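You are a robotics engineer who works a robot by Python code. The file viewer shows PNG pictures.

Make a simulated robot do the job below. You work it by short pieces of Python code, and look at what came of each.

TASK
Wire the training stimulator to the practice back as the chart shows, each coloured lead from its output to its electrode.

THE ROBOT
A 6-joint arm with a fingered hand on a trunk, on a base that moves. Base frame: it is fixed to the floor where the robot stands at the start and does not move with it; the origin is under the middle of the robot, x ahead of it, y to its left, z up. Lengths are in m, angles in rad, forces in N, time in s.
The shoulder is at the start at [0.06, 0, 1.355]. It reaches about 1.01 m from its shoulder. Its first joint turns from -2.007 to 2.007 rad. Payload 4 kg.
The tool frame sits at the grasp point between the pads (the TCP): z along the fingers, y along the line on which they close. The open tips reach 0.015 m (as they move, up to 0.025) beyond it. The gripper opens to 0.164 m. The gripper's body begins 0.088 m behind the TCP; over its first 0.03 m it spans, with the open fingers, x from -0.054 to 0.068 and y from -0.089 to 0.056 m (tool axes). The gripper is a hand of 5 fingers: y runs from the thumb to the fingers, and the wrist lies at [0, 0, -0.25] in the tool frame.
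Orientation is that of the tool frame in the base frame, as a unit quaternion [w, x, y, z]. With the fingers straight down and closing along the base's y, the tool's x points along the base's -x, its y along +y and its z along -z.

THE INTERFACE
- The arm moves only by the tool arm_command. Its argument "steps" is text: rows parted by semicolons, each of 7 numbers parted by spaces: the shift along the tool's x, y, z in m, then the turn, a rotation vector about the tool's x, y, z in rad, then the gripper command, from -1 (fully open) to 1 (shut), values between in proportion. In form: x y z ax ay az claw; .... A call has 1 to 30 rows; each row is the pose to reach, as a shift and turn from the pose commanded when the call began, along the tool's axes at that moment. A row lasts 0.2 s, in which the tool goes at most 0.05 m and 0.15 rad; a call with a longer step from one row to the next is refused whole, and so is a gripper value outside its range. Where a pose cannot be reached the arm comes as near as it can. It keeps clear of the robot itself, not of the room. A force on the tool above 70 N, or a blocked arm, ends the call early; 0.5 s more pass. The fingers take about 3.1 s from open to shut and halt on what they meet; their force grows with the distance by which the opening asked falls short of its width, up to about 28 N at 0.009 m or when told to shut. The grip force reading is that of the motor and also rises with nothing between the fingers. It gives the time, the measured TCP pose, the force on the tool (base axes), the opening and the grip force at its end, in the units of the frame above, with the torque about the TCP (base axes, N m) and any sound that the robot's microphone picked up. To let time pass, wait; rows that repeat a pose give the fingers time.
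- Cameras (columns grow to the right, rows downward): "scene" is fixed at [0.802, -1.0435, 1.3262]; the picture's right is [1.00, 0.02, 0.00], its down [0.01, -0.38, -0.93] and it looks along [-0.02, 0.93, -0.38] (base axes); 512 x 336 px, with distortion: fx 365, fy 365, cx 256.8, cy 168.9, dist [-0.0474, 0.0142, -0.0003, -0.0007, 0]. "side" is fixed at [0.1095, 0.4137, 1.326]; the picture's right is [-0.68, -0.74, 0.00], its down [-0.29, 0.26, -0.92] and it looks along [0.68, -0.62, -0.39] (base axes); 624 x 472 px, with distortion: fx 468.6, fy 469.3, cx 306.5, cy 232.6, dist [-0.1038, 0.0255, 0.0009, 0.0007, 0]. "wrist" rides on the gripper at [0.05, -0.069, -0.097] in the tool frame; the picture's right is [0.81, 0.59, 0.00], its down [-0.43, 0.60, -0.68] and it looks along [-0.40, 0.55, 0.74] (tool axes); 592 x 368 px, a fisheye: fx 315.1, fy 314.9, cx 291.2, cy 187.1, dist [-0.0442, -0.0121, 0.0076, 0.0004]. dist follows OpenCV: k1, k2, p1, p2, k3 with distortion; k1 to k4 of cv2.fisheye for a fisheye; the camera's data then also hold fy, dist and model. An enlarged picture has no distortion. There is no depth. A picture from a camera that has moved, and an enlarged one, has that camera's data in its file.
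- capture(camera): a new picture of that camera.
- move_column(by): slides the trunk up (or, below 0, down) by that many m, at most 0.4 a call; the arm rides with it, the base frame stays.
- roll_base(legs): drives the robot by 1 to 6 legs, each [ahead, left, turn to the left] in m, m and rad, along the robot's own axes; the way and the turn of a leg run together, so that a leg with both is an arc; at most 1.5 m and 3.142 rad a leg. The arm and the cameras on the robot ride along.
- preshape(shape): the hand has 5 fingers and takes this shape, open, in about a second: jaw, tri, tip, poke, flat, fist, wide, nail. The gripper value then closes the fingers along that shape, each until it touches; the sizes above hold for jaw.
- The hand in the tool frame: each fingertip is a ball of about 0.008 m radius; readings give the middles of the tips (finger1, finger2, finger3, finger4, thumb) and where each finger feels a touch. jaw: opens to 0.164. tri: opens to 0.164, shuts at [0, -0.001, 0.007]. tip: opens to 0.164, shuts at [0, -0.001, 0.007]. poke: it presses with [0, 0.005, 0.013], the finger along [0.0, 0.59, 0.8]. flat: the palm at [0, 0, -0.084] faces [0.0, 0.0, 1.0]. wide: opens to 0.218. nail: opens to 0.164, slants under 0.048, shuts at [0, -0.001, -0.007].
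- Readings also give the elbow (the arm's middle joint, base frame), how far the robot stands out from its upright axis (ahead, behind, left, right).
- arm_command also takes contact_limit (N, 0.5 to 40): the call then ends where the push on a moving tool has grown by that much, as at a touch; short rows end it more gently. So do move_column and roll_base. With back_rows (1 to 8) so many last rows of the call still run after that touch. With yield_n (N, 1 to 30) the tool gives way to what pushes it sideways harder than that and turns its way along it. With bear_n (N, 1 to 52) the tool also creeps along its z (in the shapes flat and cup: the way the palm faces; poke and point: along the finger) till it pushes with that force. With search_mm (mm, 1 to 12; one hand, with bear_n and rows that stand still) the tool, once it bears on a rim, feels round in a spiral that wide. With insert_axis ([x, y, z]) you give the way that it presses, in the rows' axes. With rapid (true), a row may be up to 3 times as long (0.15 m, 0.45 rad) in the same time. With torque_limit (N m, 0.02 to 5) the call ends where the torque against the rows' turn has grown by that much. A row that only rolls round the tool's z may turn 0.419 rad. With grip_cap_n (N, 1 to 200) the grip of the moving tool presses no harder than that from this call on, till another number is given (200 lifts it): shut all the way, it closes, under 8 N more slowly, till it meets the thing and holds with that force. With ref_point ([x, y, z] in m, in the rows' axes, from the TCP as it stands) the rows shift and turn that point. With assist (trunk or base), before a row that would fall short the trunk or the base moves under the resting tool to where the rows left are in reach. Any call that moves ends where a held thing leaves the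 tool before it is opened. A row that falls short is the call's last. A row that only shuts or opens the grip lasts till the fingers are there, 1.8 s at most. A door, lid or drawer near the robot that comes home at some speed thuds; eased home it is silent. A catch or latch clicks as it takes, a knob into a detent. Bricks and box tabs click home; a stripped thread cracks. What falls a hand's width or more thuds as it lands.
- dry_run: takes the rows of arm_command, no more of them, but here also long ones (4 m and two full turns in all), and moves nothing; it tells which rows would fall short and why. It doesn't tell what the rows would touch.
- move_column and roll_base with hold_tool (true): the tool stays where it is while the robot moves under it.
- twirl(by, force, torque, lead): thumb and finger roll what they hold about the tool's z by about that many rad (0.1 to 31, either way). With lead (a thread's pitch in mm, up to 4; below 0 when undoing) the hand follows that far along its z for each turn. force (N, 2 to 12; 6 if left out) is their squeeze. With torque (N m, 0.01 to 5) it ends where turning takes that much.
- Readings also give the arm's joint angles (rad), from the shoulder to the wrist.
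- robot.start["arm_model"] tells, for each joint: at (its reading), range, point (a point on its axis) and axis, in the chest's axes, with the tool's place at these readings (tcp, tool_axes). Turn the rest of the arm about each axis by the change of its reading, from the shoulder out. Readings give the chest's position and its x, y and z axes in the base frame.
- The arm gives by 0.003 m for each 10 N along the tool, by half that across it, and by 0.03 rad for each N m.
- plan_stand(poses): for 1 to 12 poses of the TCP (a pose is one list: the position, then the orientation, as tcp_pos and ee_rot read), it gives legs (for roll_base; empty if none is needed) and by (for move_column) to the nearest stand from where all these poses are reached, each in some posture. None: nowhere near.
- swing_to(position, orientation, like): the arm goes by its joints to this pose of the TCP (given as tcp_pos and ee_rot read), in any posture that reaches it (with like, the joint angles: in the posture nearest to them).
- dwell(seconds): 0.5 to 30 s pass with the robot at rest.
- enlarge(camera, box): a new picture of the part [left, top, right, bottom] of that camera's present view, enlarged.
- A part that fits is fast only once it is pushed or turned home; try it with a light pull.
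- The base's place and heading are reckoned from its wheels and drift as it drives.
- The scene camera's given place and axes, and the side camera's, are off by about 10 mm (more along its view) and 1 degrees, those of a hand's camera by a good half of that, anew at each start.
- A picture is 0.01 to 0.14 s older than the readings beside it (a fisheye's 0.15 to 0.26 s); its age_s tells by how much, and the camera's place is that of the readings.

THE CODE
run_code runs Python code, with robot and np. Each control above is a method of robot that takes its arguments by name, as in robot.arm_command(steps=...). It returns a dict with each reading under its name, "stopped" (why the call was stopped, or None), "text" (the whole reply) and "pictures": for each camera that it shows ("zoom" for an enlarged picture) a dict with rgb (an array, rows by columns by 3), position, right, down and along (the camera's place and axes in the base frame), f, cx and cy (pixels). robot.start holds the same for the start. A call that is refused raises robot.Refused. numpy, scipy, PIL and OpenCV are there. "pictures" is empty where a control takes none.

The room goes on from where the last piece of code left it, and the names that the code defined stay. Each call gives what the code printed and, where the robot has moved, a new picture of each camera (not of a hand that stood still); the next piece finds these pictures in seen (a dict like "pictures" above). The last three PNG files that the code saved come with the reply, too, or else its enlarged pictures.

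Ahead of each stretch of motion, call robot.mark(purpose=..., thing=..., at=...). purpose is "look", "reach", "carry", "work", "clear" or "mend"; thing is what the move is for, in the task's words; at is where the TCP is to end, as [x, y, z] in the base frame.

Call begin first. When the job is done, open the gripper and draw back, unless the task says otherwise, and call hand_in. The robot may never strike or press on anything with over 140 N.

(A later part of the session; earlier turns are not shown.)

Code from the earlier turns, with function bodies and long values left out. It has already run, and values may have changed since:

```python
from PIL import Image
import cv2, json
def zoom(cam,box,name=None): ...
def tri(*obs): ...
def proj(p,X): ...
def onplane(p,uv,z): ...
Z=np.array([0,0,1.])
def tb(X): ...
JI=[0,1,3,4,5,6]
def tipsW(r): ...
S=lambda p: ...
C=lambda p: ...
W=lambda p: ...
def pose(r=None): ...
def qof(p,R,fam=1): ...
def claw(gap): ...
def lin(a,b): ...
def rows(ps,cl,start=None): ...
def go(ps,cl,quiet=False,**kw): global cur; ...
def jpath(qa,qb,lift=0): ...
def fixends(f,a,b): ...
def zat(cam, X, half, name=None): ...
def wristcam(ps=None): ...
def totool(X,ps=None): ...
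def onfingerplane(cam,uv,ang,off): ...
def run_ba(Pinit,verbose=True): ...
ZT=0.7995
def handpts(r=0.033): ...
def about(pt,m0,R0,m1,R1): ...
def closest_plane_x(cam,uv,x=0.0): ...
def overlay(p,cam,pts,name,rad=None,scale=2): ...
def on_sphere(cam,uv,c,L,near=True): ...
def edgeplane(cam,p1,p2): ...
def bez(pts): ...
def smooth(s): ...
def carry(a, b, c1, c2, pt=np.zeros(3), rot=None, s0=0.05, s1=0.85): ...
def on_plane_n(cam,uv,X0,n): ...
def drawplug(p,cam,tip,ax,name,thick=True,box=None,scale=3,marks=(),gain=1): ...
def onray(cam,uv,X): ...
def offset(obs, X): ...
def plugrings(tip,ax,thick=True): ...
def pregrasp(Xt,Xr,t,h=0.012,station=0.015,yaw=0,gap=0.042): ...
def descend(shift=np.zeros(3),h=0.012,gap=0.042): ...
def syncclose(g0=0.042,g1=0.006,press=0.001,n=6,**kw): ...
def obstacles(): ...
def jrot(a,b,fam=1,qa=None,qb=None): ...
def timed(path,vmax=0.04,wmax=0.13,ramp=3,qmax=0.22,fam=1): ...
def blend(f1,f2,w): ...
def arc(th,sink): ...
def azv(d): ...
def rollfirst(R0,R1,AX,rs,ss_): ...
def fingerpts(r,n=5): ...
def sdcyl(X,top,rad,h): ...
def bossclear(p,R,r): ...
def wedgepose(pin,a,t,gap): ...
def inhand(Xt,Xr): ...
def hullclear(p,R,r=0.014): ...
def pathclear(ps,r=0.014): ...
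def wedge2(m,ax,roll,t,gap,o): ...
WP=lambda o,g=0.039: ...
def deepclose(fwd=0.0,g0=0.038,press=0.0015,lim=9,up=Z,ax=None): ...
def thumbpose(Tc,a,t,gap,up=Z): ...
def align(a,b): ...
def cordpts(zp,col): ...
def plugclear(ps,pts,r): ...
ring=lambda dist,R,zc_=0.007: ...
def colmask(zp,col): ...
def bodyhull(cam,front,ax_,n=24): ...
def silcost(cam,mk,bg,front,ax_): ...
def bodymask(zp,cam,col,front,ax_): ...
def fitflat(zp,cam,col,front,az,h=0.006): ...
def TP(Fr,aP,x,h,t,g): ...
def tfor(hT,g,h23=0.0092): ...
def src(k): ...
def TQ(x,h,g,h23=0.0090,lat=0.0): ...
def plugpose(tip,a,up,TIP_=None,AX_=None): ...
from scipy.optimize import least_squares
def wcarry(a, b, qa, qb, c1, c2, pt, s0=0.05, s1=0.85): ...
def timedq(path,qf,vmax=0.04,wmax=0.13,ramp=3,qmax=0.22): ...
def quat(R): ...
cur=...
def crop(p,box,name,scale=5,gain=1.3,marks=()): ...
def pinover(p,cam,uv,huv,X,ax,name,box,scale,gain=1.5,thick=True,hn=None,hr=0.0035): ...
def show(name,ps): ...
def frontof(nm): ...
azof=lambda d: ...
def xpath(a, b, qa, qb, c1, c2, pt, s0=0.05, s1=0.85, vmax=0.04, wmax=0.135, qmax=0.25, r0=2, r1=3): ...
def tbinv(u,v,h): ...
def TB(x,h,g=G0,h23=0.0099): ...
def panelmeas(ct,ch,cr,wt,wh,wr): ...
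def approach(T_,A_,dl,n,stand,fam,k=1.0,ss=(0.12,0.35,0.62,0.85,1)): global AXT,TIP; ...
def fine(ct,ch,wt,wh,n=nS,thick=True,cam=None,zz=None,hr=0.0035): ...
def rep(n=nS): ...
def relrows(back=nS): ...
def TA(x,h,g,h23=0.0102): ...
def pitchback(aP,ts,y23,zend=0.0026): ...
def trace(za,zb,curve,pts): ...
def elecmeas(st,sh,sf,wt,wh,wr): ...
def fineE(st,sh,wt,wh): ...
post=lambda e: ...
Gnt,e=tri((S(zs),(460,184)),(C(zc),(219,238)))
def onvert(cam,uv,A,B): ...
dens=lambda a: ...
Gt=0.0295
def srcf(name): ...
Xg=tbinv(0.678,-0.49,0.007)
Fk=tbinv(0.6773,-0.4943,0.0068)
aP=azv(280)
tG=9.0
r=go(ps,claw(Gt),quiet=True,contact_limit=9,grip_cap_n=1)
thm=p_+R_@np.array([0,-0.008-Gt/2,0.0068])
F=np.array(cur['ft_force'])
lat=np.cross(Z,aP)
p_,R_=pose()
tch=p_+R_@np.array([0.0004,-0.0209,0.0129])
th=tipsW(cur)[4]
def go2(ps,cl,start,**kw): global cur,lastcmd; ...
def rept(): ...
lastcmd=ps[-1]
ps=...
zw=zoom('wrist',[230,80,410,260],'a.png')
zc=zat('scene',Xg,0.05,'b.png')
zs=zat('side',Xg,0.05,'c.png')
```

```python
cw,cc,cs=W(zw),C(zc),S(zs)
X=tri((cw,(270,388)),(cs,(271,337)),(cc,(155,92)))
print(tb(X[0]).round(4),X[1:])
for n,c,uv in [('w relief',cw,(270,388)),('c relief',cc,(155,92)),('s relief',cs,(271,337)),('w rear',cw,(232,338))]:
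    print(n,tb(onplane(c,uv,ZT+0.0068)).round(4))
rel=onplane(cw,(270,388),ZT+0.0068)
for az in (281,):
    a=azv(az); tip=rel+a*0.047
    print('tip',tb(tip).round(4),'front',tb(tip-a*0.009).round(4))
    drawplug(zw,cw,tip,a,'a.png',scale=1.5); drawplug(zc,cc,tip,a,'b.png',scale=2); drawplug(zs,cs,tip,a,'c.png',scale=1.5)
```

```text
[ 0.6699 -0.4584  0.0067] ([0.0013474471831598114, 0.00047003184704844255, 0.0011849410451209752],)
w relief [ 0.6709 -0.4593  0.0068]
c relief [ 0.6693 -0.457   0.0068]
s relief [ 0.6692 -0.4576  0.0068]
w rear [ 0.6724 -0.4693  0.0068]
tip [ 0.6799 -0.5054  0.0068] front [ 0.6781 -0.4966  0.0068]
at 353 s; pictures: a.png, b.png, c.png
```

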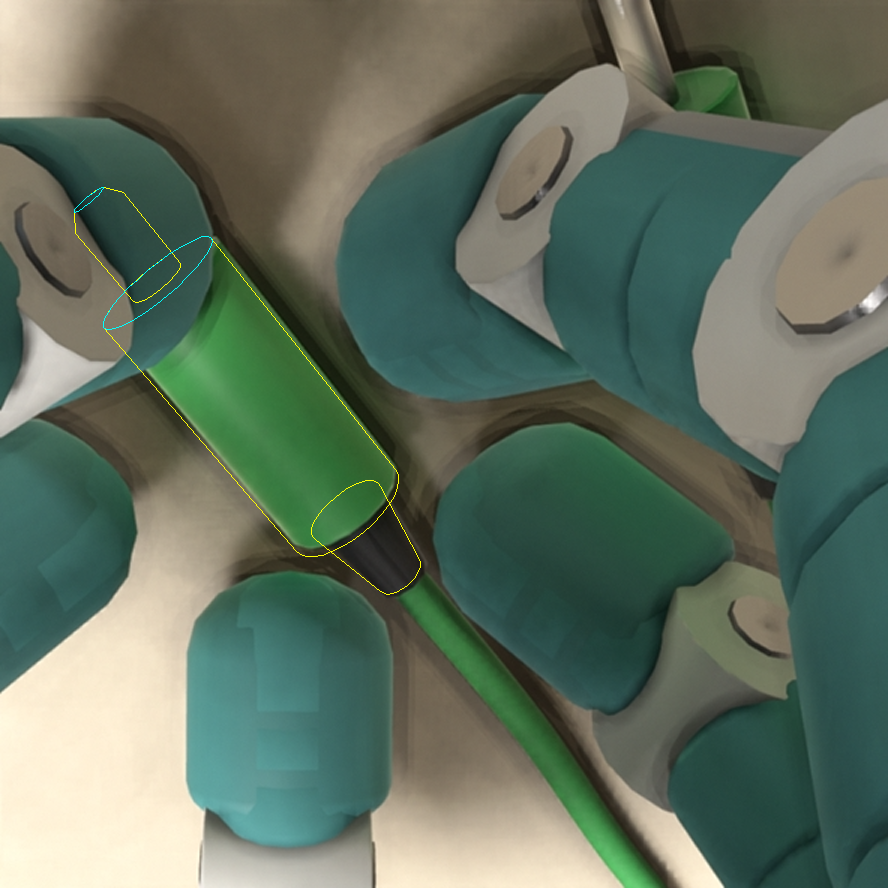

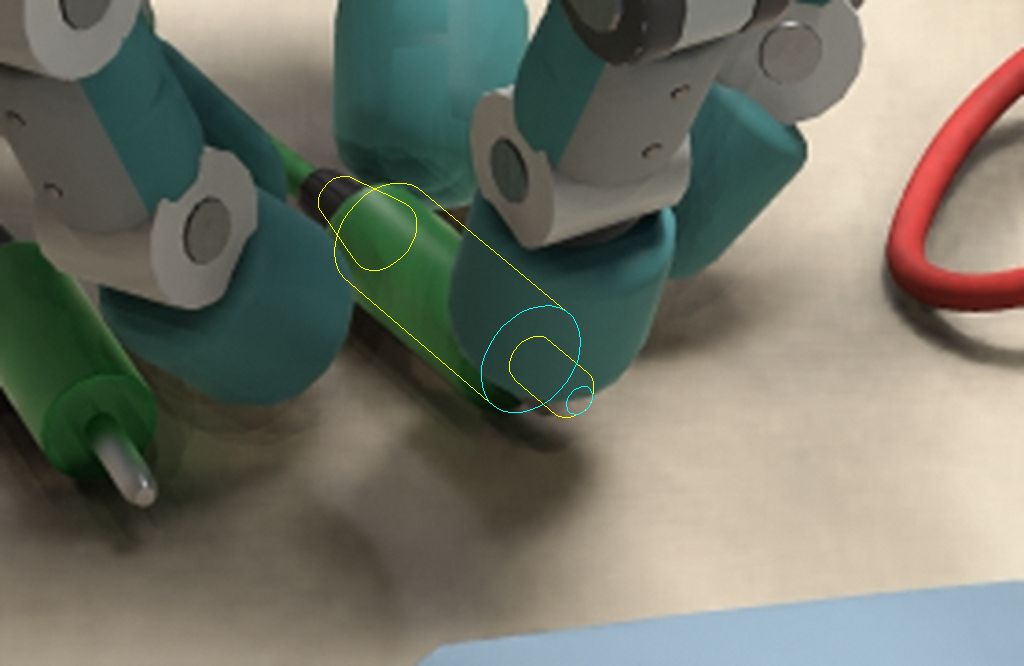

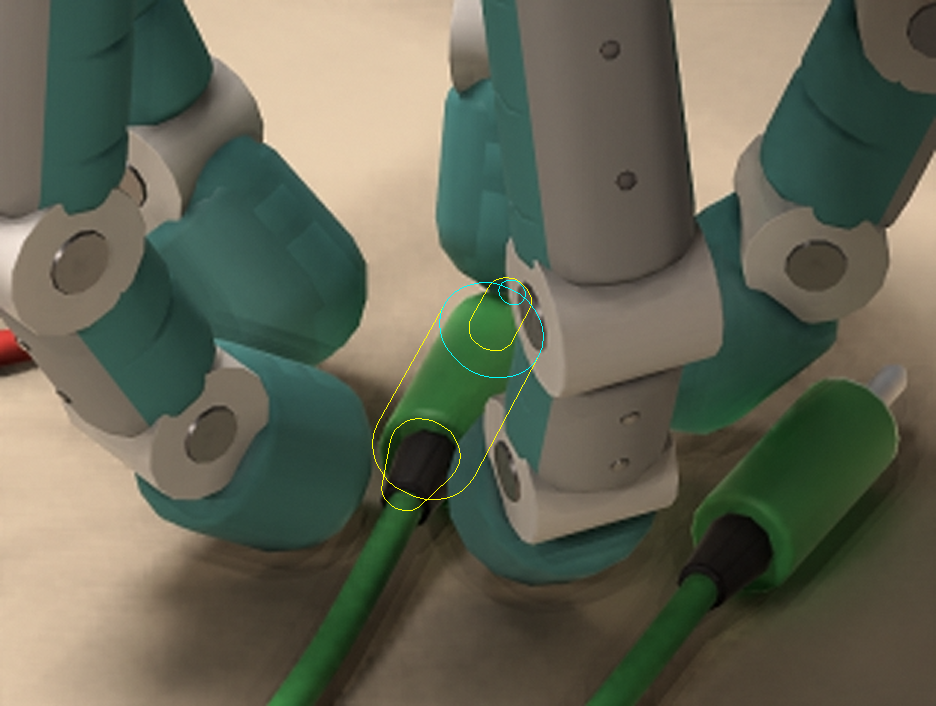

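```python
z2=zoom('wrist',[320,40,410,130],'a.png')
drawplug(z2,W(z2),Gnt+Z*(ZT+0.0068-Gnt[2]),azv(270),'a.png',thick=False,scale=1.5)
drawplug(zc,cc,Gnt+Z*(ZT+0.0068-Gnt[2]),azv(270),'b.png',thick=False,scale=2,marks=[x for x in tipsW(cur)])
im=np.array(Image.open('b.png'))
for x in tipsW(cur):
    uv=(proj(cc,x)[0]+.5)*2; r_=0.008*cc['f']/((x-cc['position'])@cc['along'])*2
    cv2.circle(im,(int(uv[0]),int(uv[1])),int(r_),(255,0,255),1)
Image.fromarray(im).save('b.png')
drawplug(zs,cs,Gnt+Z*(ZT+0.0068-Gnt[2]),azv(270),'c.png',thick=False,scale=1.5,marks=[x for x in tipsW(cur)])
im=np.array(Image.open('c.png'))
for x in tipsW(cur):
    uv=(proj(cs,x)[0]+.5)*1.5; r_=0.008*cs['f']/((x-cs['position'])@cs['along'])*1.5
    cv2.circle(im,(int(uv[0]),int(uv[1])),int(r_),(255,0,255),1)
Image.fromarray(im).save('c.png')
print(cur['text'])
```

```text
time: 352.5
tcp_pos: [0.8006, -0.1962, 0.8204]
ee_rot: [0.02, -0.271, 0.959, -0.075]
ft_force: [-0.4, 0.7, 0.3]
wrist_torque: [-0.02, 0.0, 0.0]
finger_gap: 0.0295
grip_force: 0.0
shape: jaw
fingertips: [[0.021, -0.0073, 0.0059], [0.013, 0.02, 0.0059], [-0.0132, 0.019, 0.0058], [-0.0211, -0.0066, 0.0067], [0.0, -0.0244, 0.0074]]
joint angles: [-0.337, 1.126, 0.0, 1.977, -1.553, 0.15, -0.243]
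elbow: [0.7251, -0.1798, 1.4733]
joints allow a turn about the tool's z of: [3.316, -2.793]
trunk travel left (down, up): [-0.883, 0.107]
robot x, y, heading: [0.3492, -0.2908, -0.01]
stands out: [0.512, 0.328, 0.308, 0.308]
chest position: [0.3524, -0.2891, 1.3546]
chest axes: [[1.0, -0.0073, -0.0016], [0.0073, 1.0, -0.0015], [0.0016, 0.0015, 1.0]]
at 353 s; pictures: a.png, b.png, c.png
```

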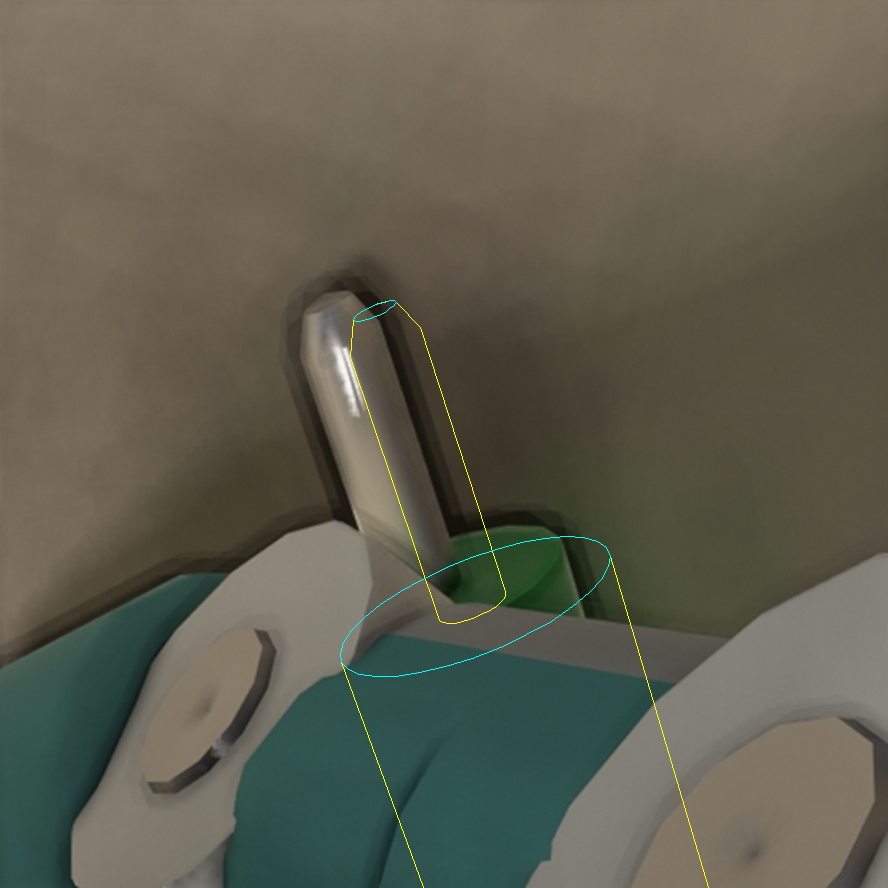

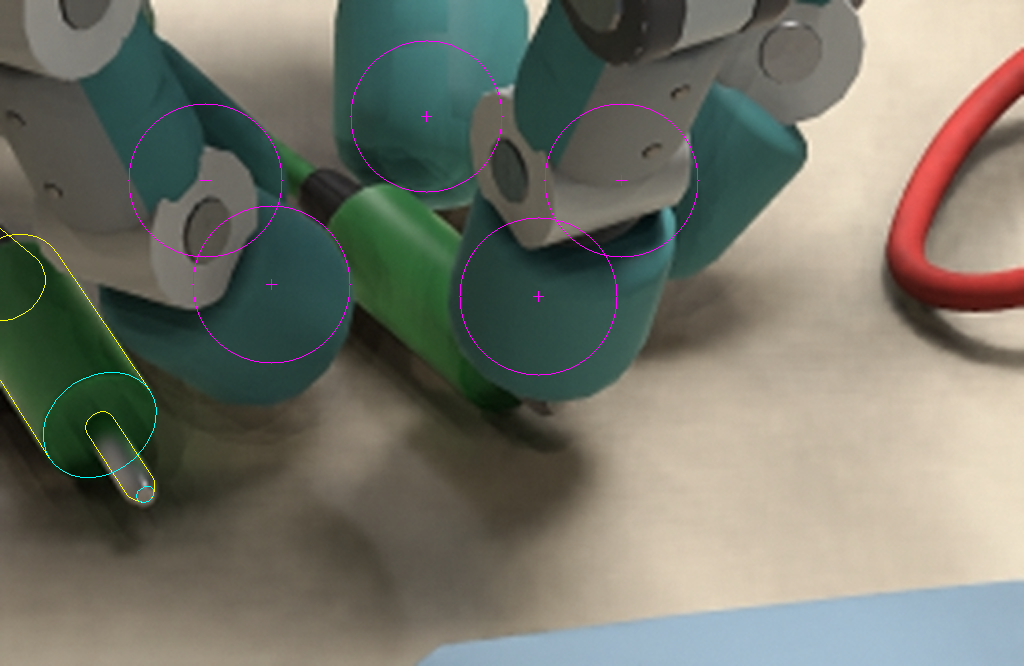

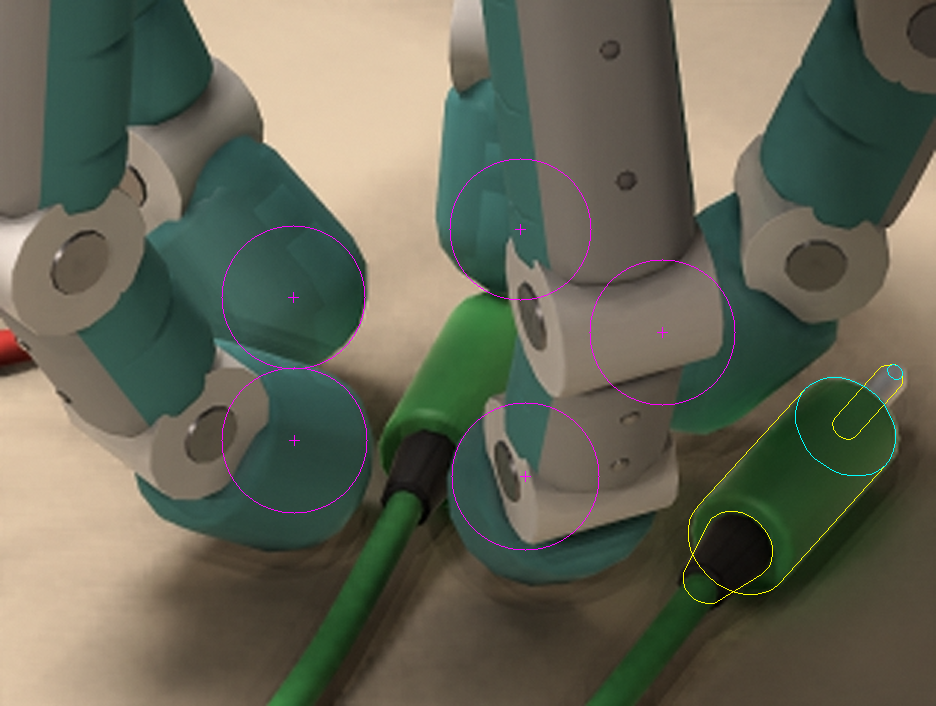

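```python
def TL(x,l,h,t,g=None): return TP(Fk+np.cross(Z,aP)*l*1e-3,aP,x*1e-3,h*1e-3,t,Gt if g is None else g)
ps=[TL(*a) for a in [(7.3,-1.3,18.8,8),(9.3,-0.4,19.3,6.2),(11.0,0.2,19.3,4.5)]]
for p,R in ps: print(qof(p,R,1)[JI].round(2))
robot.mark(purpose='reach',thing='green lead thick plug',at=[float(x) for x in ps[-1][0]])
go2(ps,claw(Gt),lastcmd); rept(); print(cur['fingertips'])
zw=zoom('wrist',[230,80,410,260],'a.png'); zc=zat('scene',Xg,0.05,'b.png'); zs=zat('side',Xg,0.05,'c.png')
```

```text
[-0.32  1.12  1.97 -1.5   0.14 -0.31]
[-0.3   1.12  1.97 -1.34  0.11 -0.49]
[-0.28  1.12  1.96 -1.09  0.08 -0.76]
stop None F [ 0.7 -0.6  0. ] gap 0.0285 grip 0.1 []
F along 0.9 lat 0.3 z 0.0
f1 x -3.7 lat -19.8 h 19.3 | f2 x -30.9 lat -11.8 h 17.3 | f3 x -30.0 lat 14.4 h 17.5 | f4 x -4.4 lat 22.3 h 18.5 | th x 11.9 lat 1.1 h 19.3 | 
[[0.021, -0.0073, 0.0059], [0.013, 0.02, 0.0059], [-0.0132, 0.019, 0.0058], [-0.0211, -0.0066, 0.0067], [0.0002, -0.0229, 0.0071]]
at 354 s; pictures: scene, wrist, side, a.png, b.png, c.png
```

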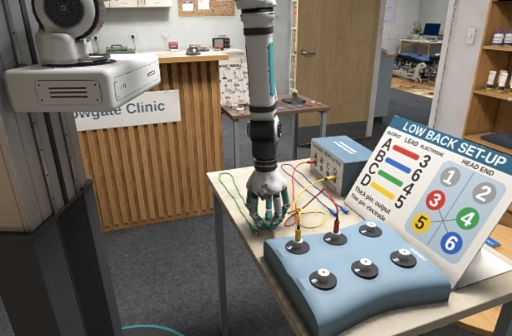

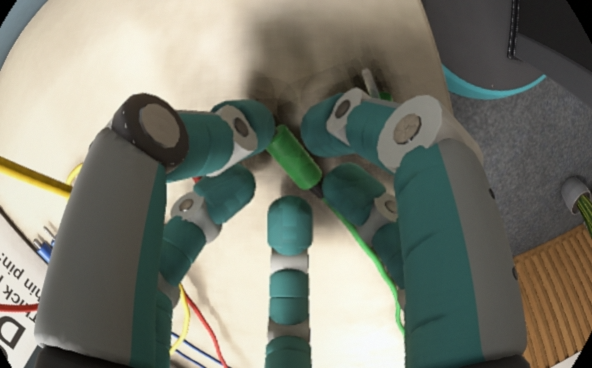

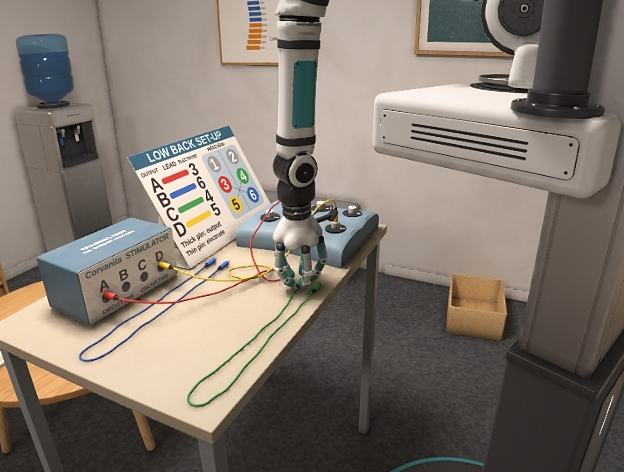

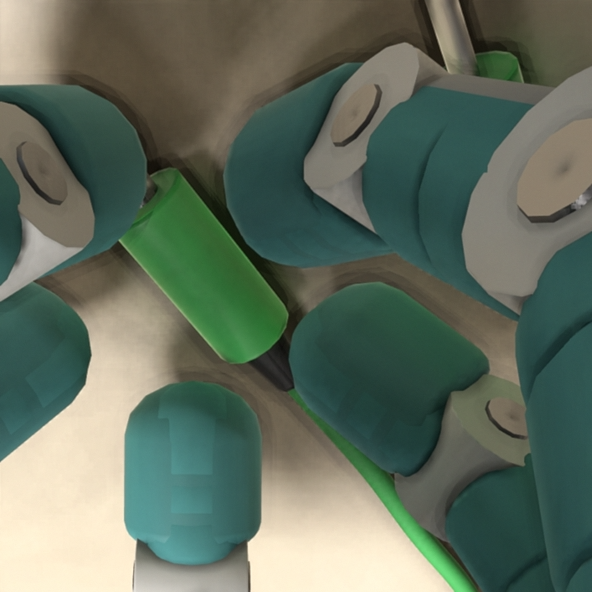

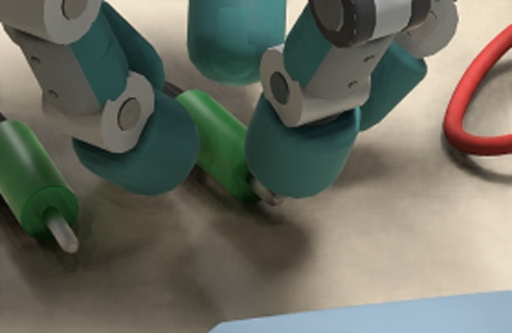

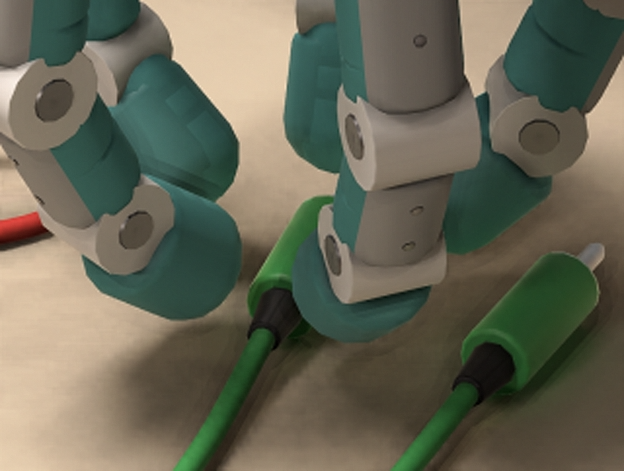

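```python
def silpts(cam,front,a,r=0.006,L=0.028):
    # silhouette corner points of the body: (front right, front left, rear right, rear left) as seen
    o=cam['position']; d=front-o; n=np.cross(a,d); n/=np.linalg.norm(n)
    pts=[front+n*r,front-n*r,front-a*L+n*r,front-a*L-n*r]
    uv=np.array([proj(cam,p)[0] for p in pts])
    if uv[0,0]<uv[1,0]: uv=uv[[1,0,3,2]]
    return uv
def fitcorners(cam,obs,rel=None,h=0.0068,tilt=None,az0=280,x0=None,extra=()):
    # obs: 4 corner pixels (None if hidden); pivot = front bottom on the table
    def model(x):
        th=np.radians(x[3]) if tilt is None else np.radians(tilt)
        a0=azv(x[2]); a=a0*np.cos(th)-Z*np.sin(th); up=a0*np.sin(th)+Z*np.cos(th)
        return tbinv(x[0]*1e-3,x[1]*1e-3,h-0.006)+up*0.006,a
    def res(x):
        fr,a=model(x); uv=silpts(cam,fr,a); out=[]
        for k,o in enumerate(obs):
            if o is not None: out+=list(uv[k]-o)
        if rel is not None: out+=list(proj(cam,fr-a*0.038)[0]-rel)
        for c2,s,o in extra: out+=list(0.5*(proj(c2,fr+a*s)[0]-o))
        out.append(0.01*x[3])
        return np.array(out)
    b=tb(Fk)*1e3 if x0 is None else tb(x0)*1e3
    s=least_squares(res,[b[0],b[1],az0,0.0]); fr,a=model(s.x)
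    p_,R_=pose(); th=tipsW(cur)[4]; a0=azv(s.x[2]); la=np.cross(Z,a0); piv=tbinv(s.x[0]*1e-3,s.x[1]*1e-3,h-0.006)
    print('pivot',s.x[:2].round(1),'az %.1f tilt %.1f rms %.1f'%(s.x[2],s.x[3] if tilt is None else tilt,np.sqrt(np.mean(s.fun**2))),'hand az %.1f'%azof(-R_[:,1]))
    up=np.cross(a,la)
    for n,x in zip('f1 f2 f3 f4 th'.split(),tipsW(cur)): print('  ',n,'world x %.1f lat %.1f h %.1f'%((x-piv)@a0*1e3,(x-piv)@la*1e3,tb(x)[2]*1e3),' plug frame x %.1f up %.1f'%((x-fr)@a*1e3,(x-fr)@up*1e3))
    return fr,a,s.x
cw=W(zw)
fr,a,x=fitcorners(cw,[(176,170),(120,240),(289,316),(226,361)],tilt=0)
fr,a,x=fitcorners(cw,[(176,170),(120,240),(289,316),(226,361)])
fr,a,x=fitcorners(cw,[(176,170),(120,240),(289,316),(226,361)],tilt=0)
drawplug(zw,cw,fr+a*0.009,a,'a.png',scale=1.5)
im=np.array(Image.open('a.png'))
for x in tipsW(cur):
    uv=(proj(cw,x)[0]+.5)*1.5; r_=0.008*cw['f']/((x-cw['position'])@cw['along'])*1.5
    cv2.circle(im,(int(uv[0]),int(uv[1])),int(r_),(255,0,255),1)
Image.fromarray(im).save('a.png')
drawplug(zc,C(zc),fr+a*0.009,a,'b.png',scale=2); drawplug(zs,S(zs),fr+a*0.009,a,'c.png',scale=1.5)
```

```text
pivot [ 675.9 -495.1] az 280.0 tilt 0.0 rms 5.3 hand az 280.1
   f1 world x -4.2 lat -18.3 h 19.3  plug frame x -4.2 up 12.5
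   f2 world x -31.4 lat -10.3 h 17.3  plug frame x -31.4 up 10.5
   f3 world x -30.5 lat 15.9 h 17.5  plug frame x -30.5 up 10.7
   f4 world x -5.0 lat 23.8 h 18.5  plug frame x -5.0 up 11.7
   th world x 11.4 lat 2.6 h 19.3  plug frame x 11.4 up 12.5
pivot [ 675.9 -495. ] az 278.6 tilt -4.4 rms 4.3 hand az 280.1
   f1 world x -3.6 lat -18.4 h 19.3  plug frame x -2.2 up 12.7
   f2 world x -31.1 lat -11.2 h 17.3  plug frame x -29.7 up 12.8
   f3 world x -30.8 lat 15.1 h 17.5  plug frame x -29.4 up 13.0
   f4 world x -5.4 lat 23.7 h 18.5  plug frame x -4.1 up 12.1
   th world x 11.4 lat 2.8 h 19.3  plug frame x 12.8 up 11.6
pivot [ 675.9 -495.1] az 280.0 tilt 0.0 rms 5.3 hand az 280.1
   f1 world x -4.2 lat -18.3 h 19.3  plug frame x -4.2 up 12.5
   f2 world x -31.4 lat -10.3 h 17.3  plug frame x -31.4 up 10.5
   f3 world x -30.5 lat 15.9 h 17.5  plug frame x -30.5 up 10.7
   f4 world x -5.0 lat 23.8 h 18.5  plug frame x -5.0 up 11.7
   th world x 11.4 lat 2.6 h 19.3  plug frame x 11.4 up 12.5
at 354 s; pictures: a.png, b.png, c.png
```

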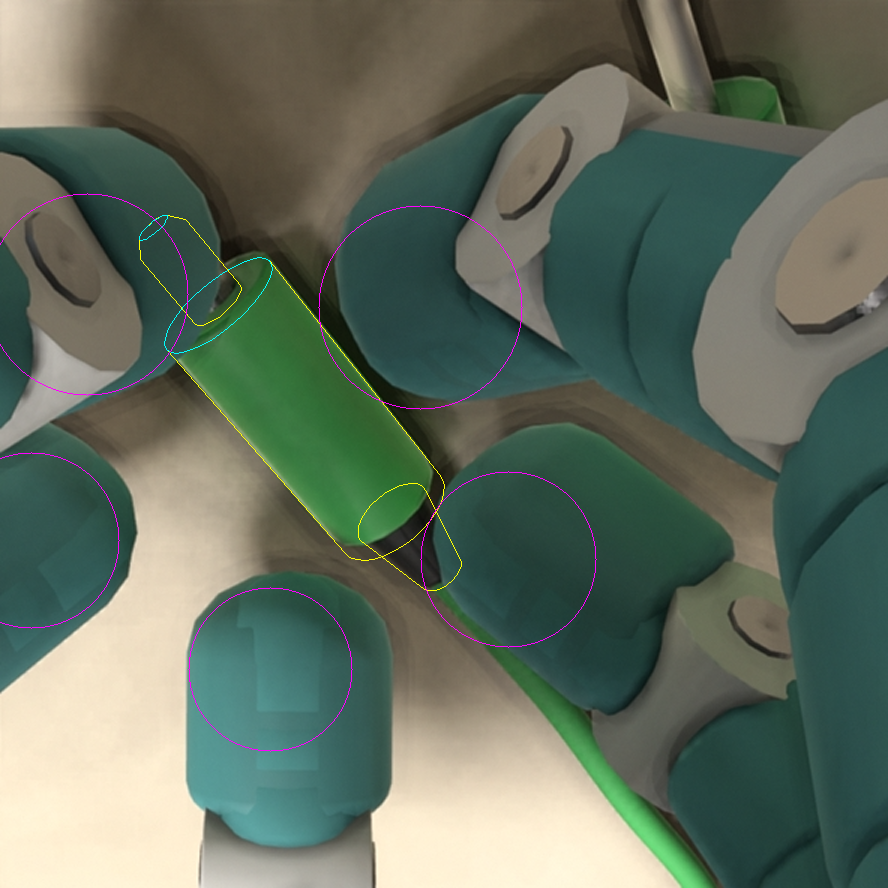

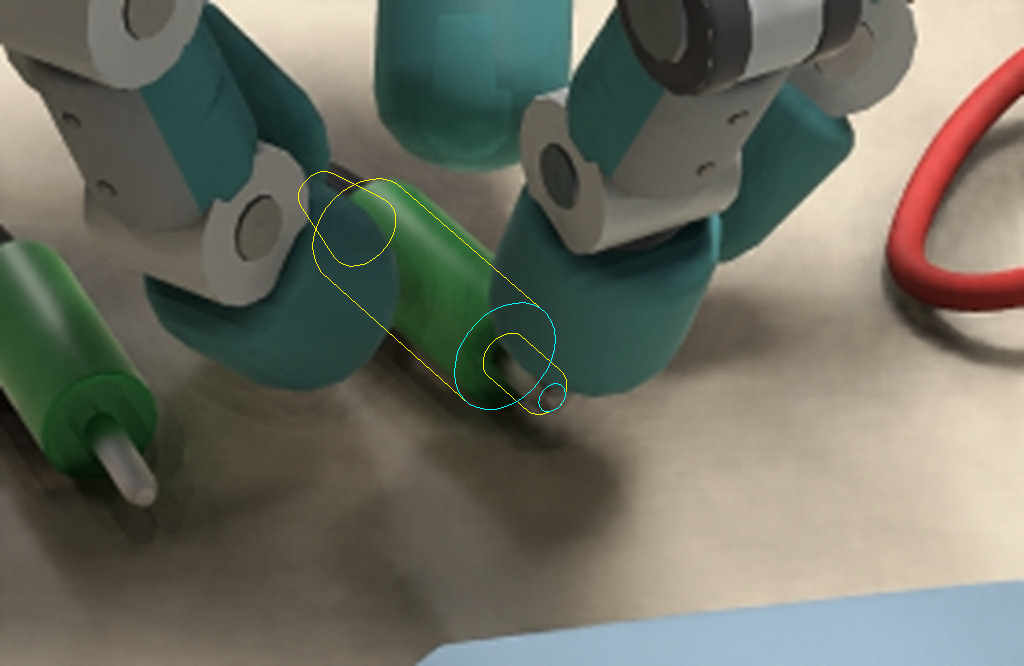

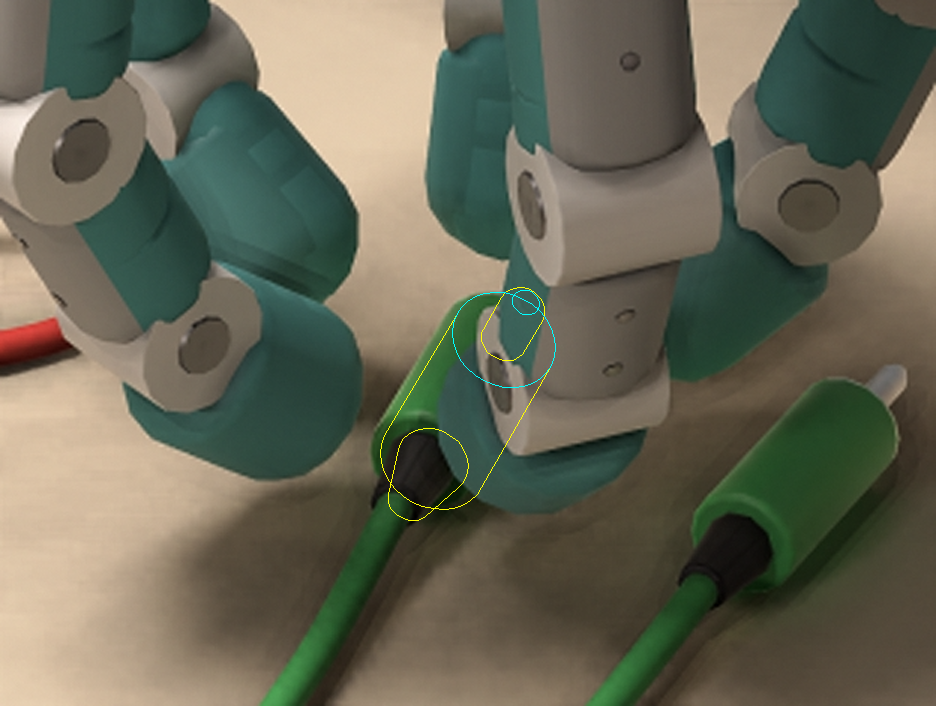

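```python
ps=[TL(*a) for a in [(10.9,-0.6,18.7,4.5),(10.8,-1.2,18.0,4.5)]]
go2(ps,claw(Gt),lastcmd); rept(); print(cur['fingertips'])
zw=zoom('wrist',[230,80,410,260],'a.png'); zc=zat('scene',Xg,0.05,'b.png'); zs=zat('side',Xg,0.05,'c.png')
```

```text
stop None F [-0.1 -0.1  0.2] gap 0.0285 grip 0.0 []
F along 0.0 lat -0.1 z 0.2
f1 x -3.6 lat -21.4 h 17.4 | f2 x -30.9 lat -13.5 h 15.5 | f3 x -30.0 lat 12.7 h 15.6 | f4 x -4.4 lat 20.7 h 16.6 | th x 11.9 lat -0.6 h 17.4 | 
[[0.021, -0.0073, 0.0059], [0.013, 0.02, 0.0059], [-0.0132, 0.019, 0.0058], [-0.0211, -0.0066, 0.0067], [0.0002, -0.0229, 0.0071]]
at 354 s; pictures: scene, wrist, side, a.png, b.png, c.png
```

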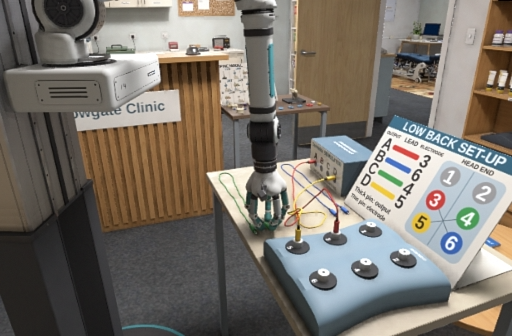

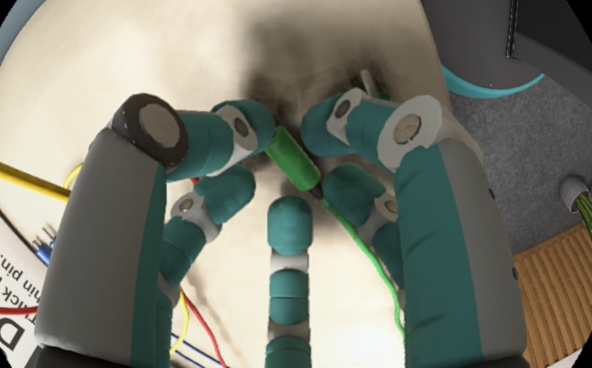

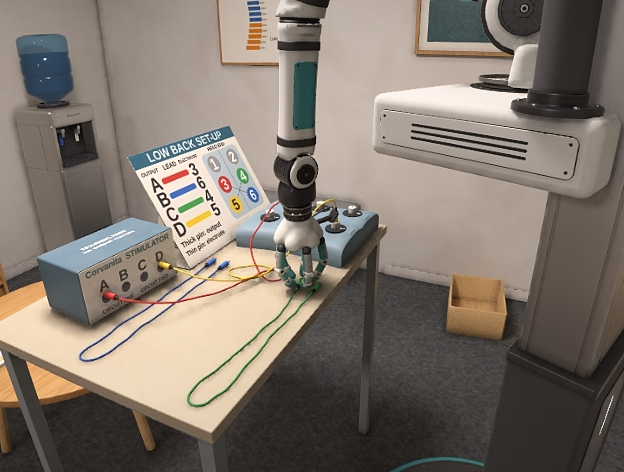

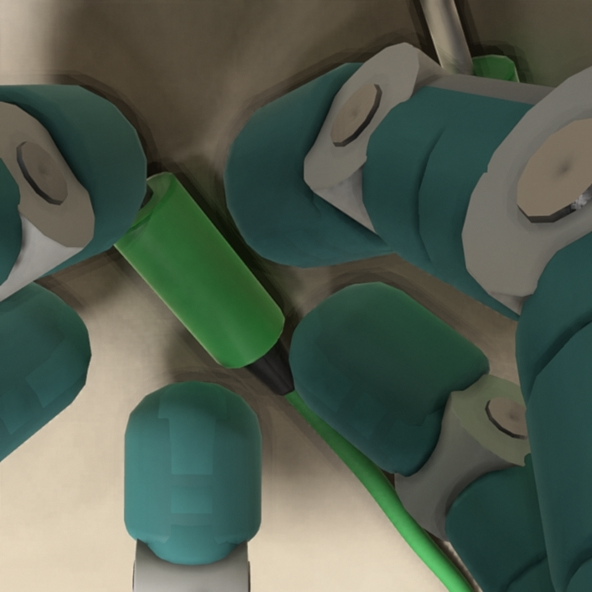

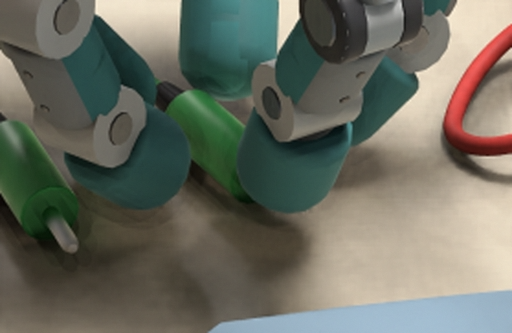

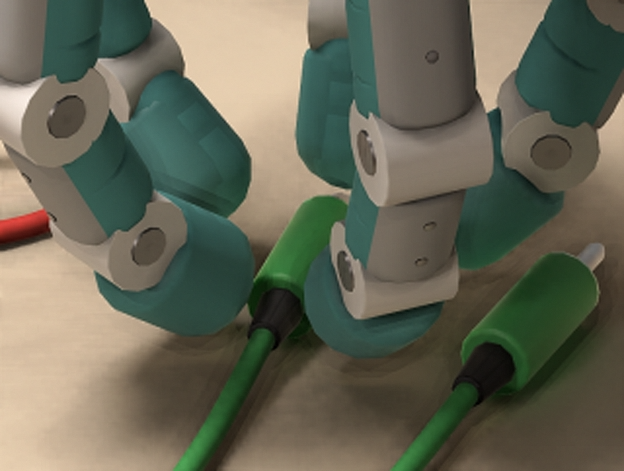

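```python
cw=W(zw)
fr,a,x=fitcorners(cw,[(169,173),(114,246),(285,320),(223,367)],tilt=0)
drawplug(zw,cw,fr+a*0.009,a,'a.png',scale=1.5)
drawplug(zc,C(zc),fr+a*0.009,a,'b.png',scale=2); drawplug(zs,S(zs),fr+a*0.009,a,'c.png',scale=1.5)
```

```text
pivot [ 675.6 -495.9] az 280.5 tilt 0.0 rms 5.6 hand az 280.2
   f1 world x -5.1 lat -19.4 h 17.4  plug frame x -5.1 up 10.6
   f2 world x -32.3 lat -11.3 h 15.5  plug frame x -32.3 up 8.7
   f3 world x -31.1 lat 14.9 h 15.6  plug frame x -31.1 up 8.8
   f4 world x -5.5 lat 22.7 h 16.6  plug frame x -5.5 up 9.8
   th world x 10.7 lat 1.3 h 17.4  plug frame x 10.7 up 10.6
at 354 s; pictures: a.png, b.png, c.png
```

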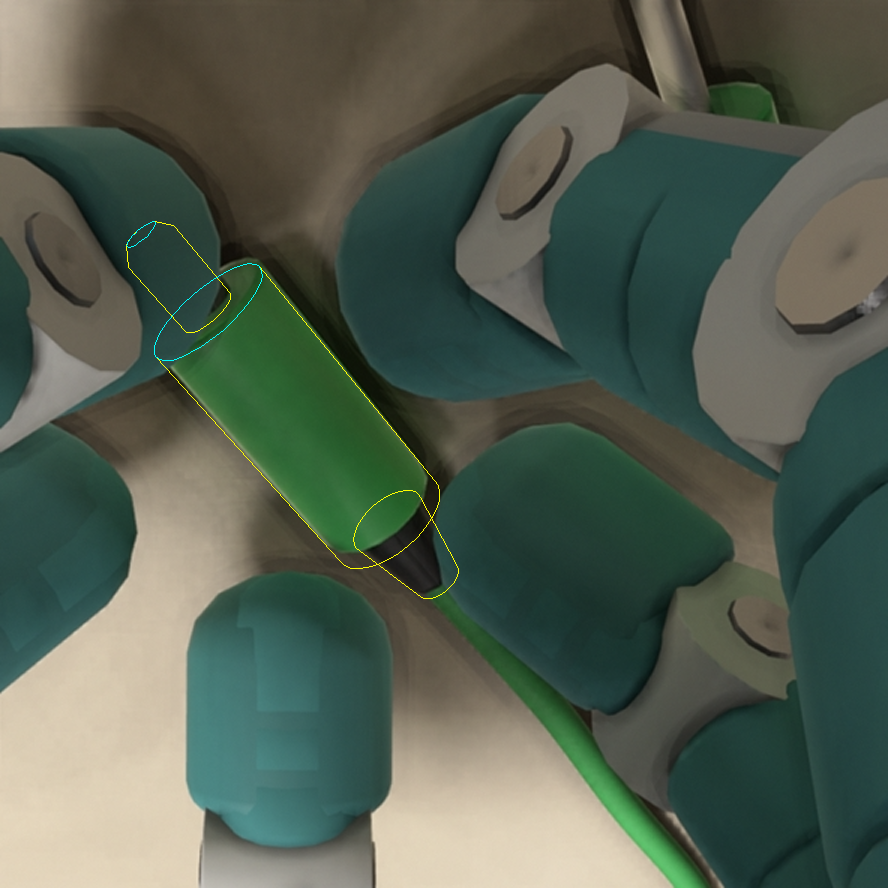

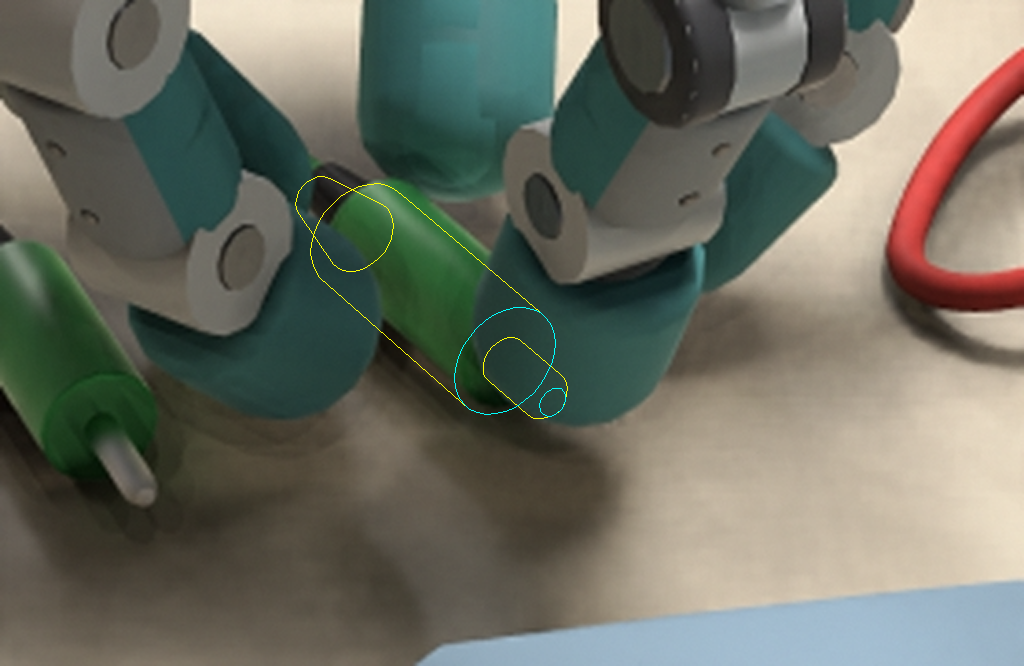

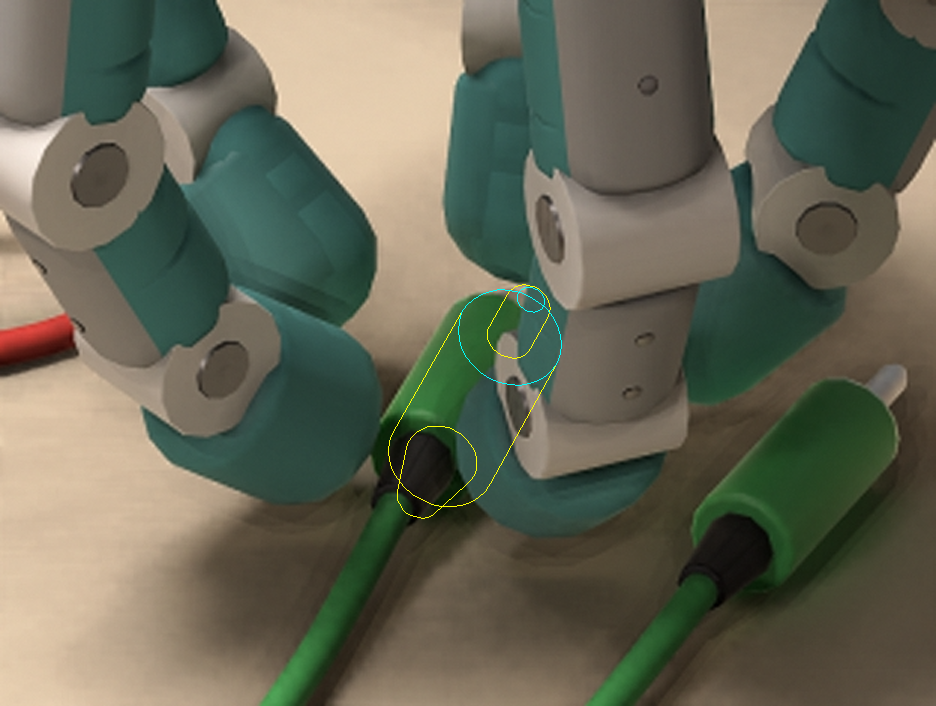

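```python
ps=[TL(*a) for a in [(10.8,-1.2,17.1,4.5),(11.3,-1.2,16.1,4.5),(11.9,-1.2,15.2,4.5),(12.5,-1.2,14.4,4.5)]]
go2(ps,claw(Gt),lastcmd,contact_limit=4); rept(); print(cur['fingertips'])
zw=zoom('wrist',[230,80,410,260],'a.png'); zc=zat('scene',Xg,0.05,'b.png'); zs=zat('side',Xg,0.05,'c.png')
```

```text
stop None F [0.6 0.2 0.4] gap 0.0308 grip 0.0 []
F along 0.1 lat 0.6 z 0.4
f1 x -3.7 lat -22.7 h 16.0 | f2 x -30.9 lat -14.8 h 14.0 | f3 x -30.0 lat 11.4 h 14.2 | f4 x -4.5 lat 19.4 h 15.2 | th x 11.8 lat -1.9 h 16.8 | 
[[0.021, -0.0073, 0.0059], [0.013, 0.02, 0.0059], [-0.0132, 0.019, 0.0058], [-0.0211, -0.0066, 0.0067], [0.0003, -0.0229, 0.0063]]
at 355 s; pictures: scene, wrist, side, a.png, b.png, c.png
```

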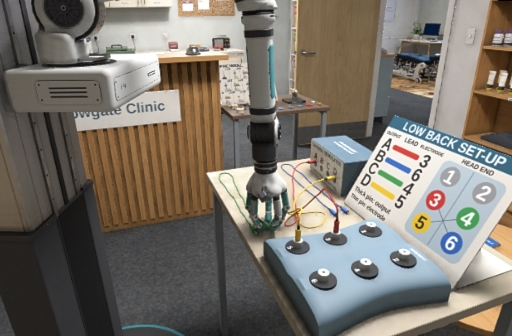

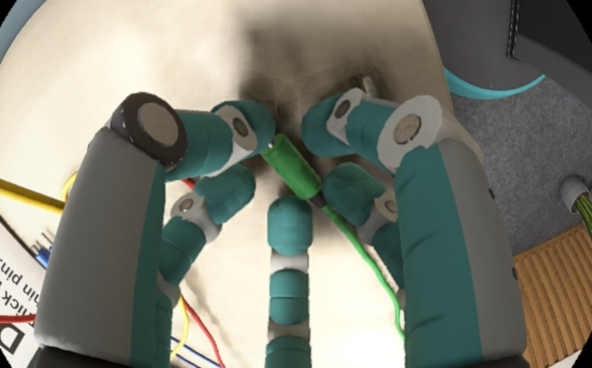

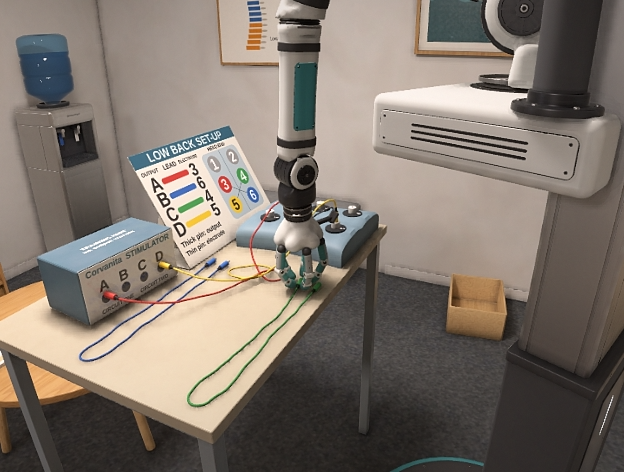

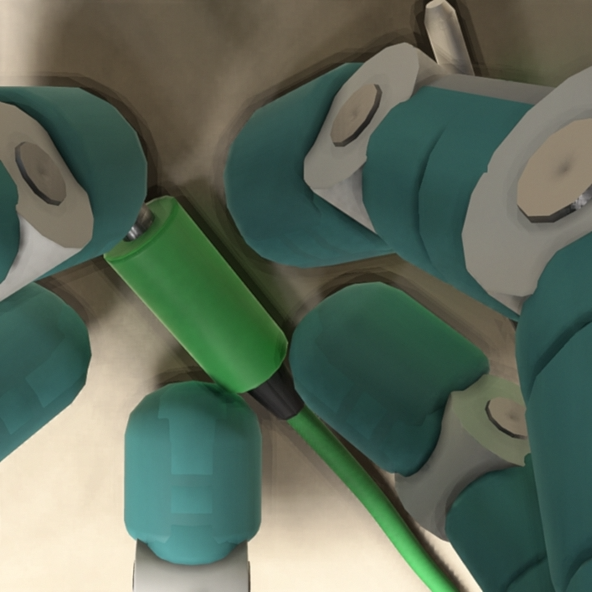

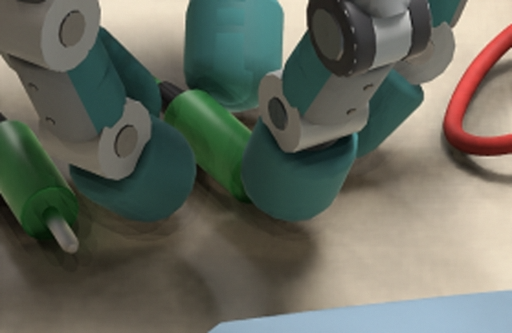

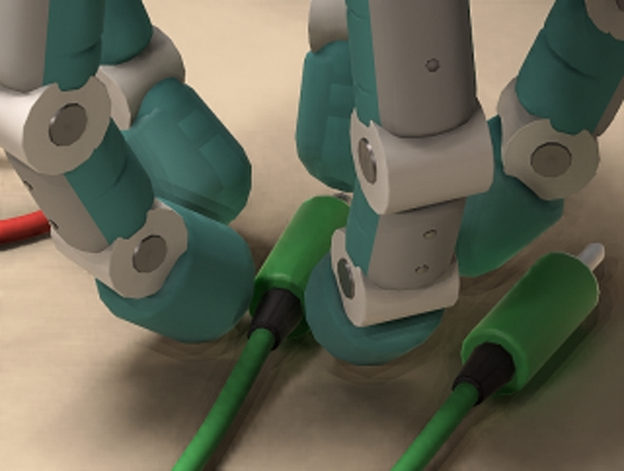

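```python
cw=W(zw)
fr,a,x=fitcorners(cw,[(172,197),(105,262),(287,346),(228,392)],tilt=0)
fr2,a2_,x2=fitcorners(cw,[(172,197),(105,262),(287,346),(228,392)],rel=(291,410))
drawplug(zw,cw,fr+a*0.009,a,'a.png',scale=1.5)
print(cur['text'])
z3=zat('side',tbinv(0.679,-0.5,0.012),0.018,'b.png')
z4=zat('scene',tbinv(0.679,-0.5,0.012),0.03,'c.png')
```

```text
pivot [ 677.2 -495.3] az 280.0 tilt 0.0 rms 2.4 hand az 280.1
   f1 world x -4.7 lat -22.4 h 16.0  plug frame x -4.7 up 9.2
   f2 world x -31.9 lat -14.4 h 14.0  plug frame x -31.9 up 7.2
   f3 world x -31.0 lat 11.8 h 14.2  plug frame x -31.0 up 7.4
   f4 world x -5.4 lat 19.7 h 15.2  plug frame x -5.4 up 8.4
   th world x 10.9 lat -1.6 h 16.8  plug frame x 10.9 up 10.0
pivot [ 677.2 -495.3] az 279.6 tilt -0.4 rms 2.4 hand az 280.1
   f1 world x -4.6 lat -22.4 h 16.0  plug frame x -4.5 up 9.2
   f2 world x -31.9 lat -14.6 h 14.0  plug frame x -31.8 up 7.5
   f3 world x -31.1 lat 11.6 h 14.2  plug frame x -31.0 up 7.7
   f4 world x -5.6 lat 19.7 h 15.2  plug frame x -5.5 up 8.5
   th world x 10.8 lat -1.5 h 16.8  plug frame x 11.0 up 9.9
time: 355.4
tcp_pos: [0.8041, -0.2019, 0.8209]
ee_rot: [0.011, -0.273, 0.961, -0.035]
ft_force: [0.6, 0.2, 0.4]
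wrist_torque: [0.0, 0.0, 0.01]
finger_gap: 0.0308
grip_force: 0.0
shape: jaw
fingertips: [[0.021, -0.0073, 0.0059], [0.013, 0.02, 0.0059], [-0.0132, 0.019, 0.0058], [-0.0211, -0.0066, 0.0067], [0.0003, -0.0229, 0.0063]]
joint angles: [-0.271, 1.124, 0.0, 1.962, -1.138, 0.075, -0.724]
elbow: [0.7347, -0.2038, 1.4685]
joints allow a turn about the tool's z of: [3.84, -2.443]
trunk travel left (down, up): [-0.883, 0.107]
robot x, y, heading: [0.3492, -0.2908, -0.01]
stands out: [0.517, 0.328, 0.308, 0.308]
chest position: [0.3516, -0.2895, 1.3552]
chest axes: [[1.0, -0.0073, -0.0017], [0.0073, 1.0, -0.0013], [0.0017, 0.0013, 1.0]]
at 355 s; pictures: a.png, b.png, c.png
```

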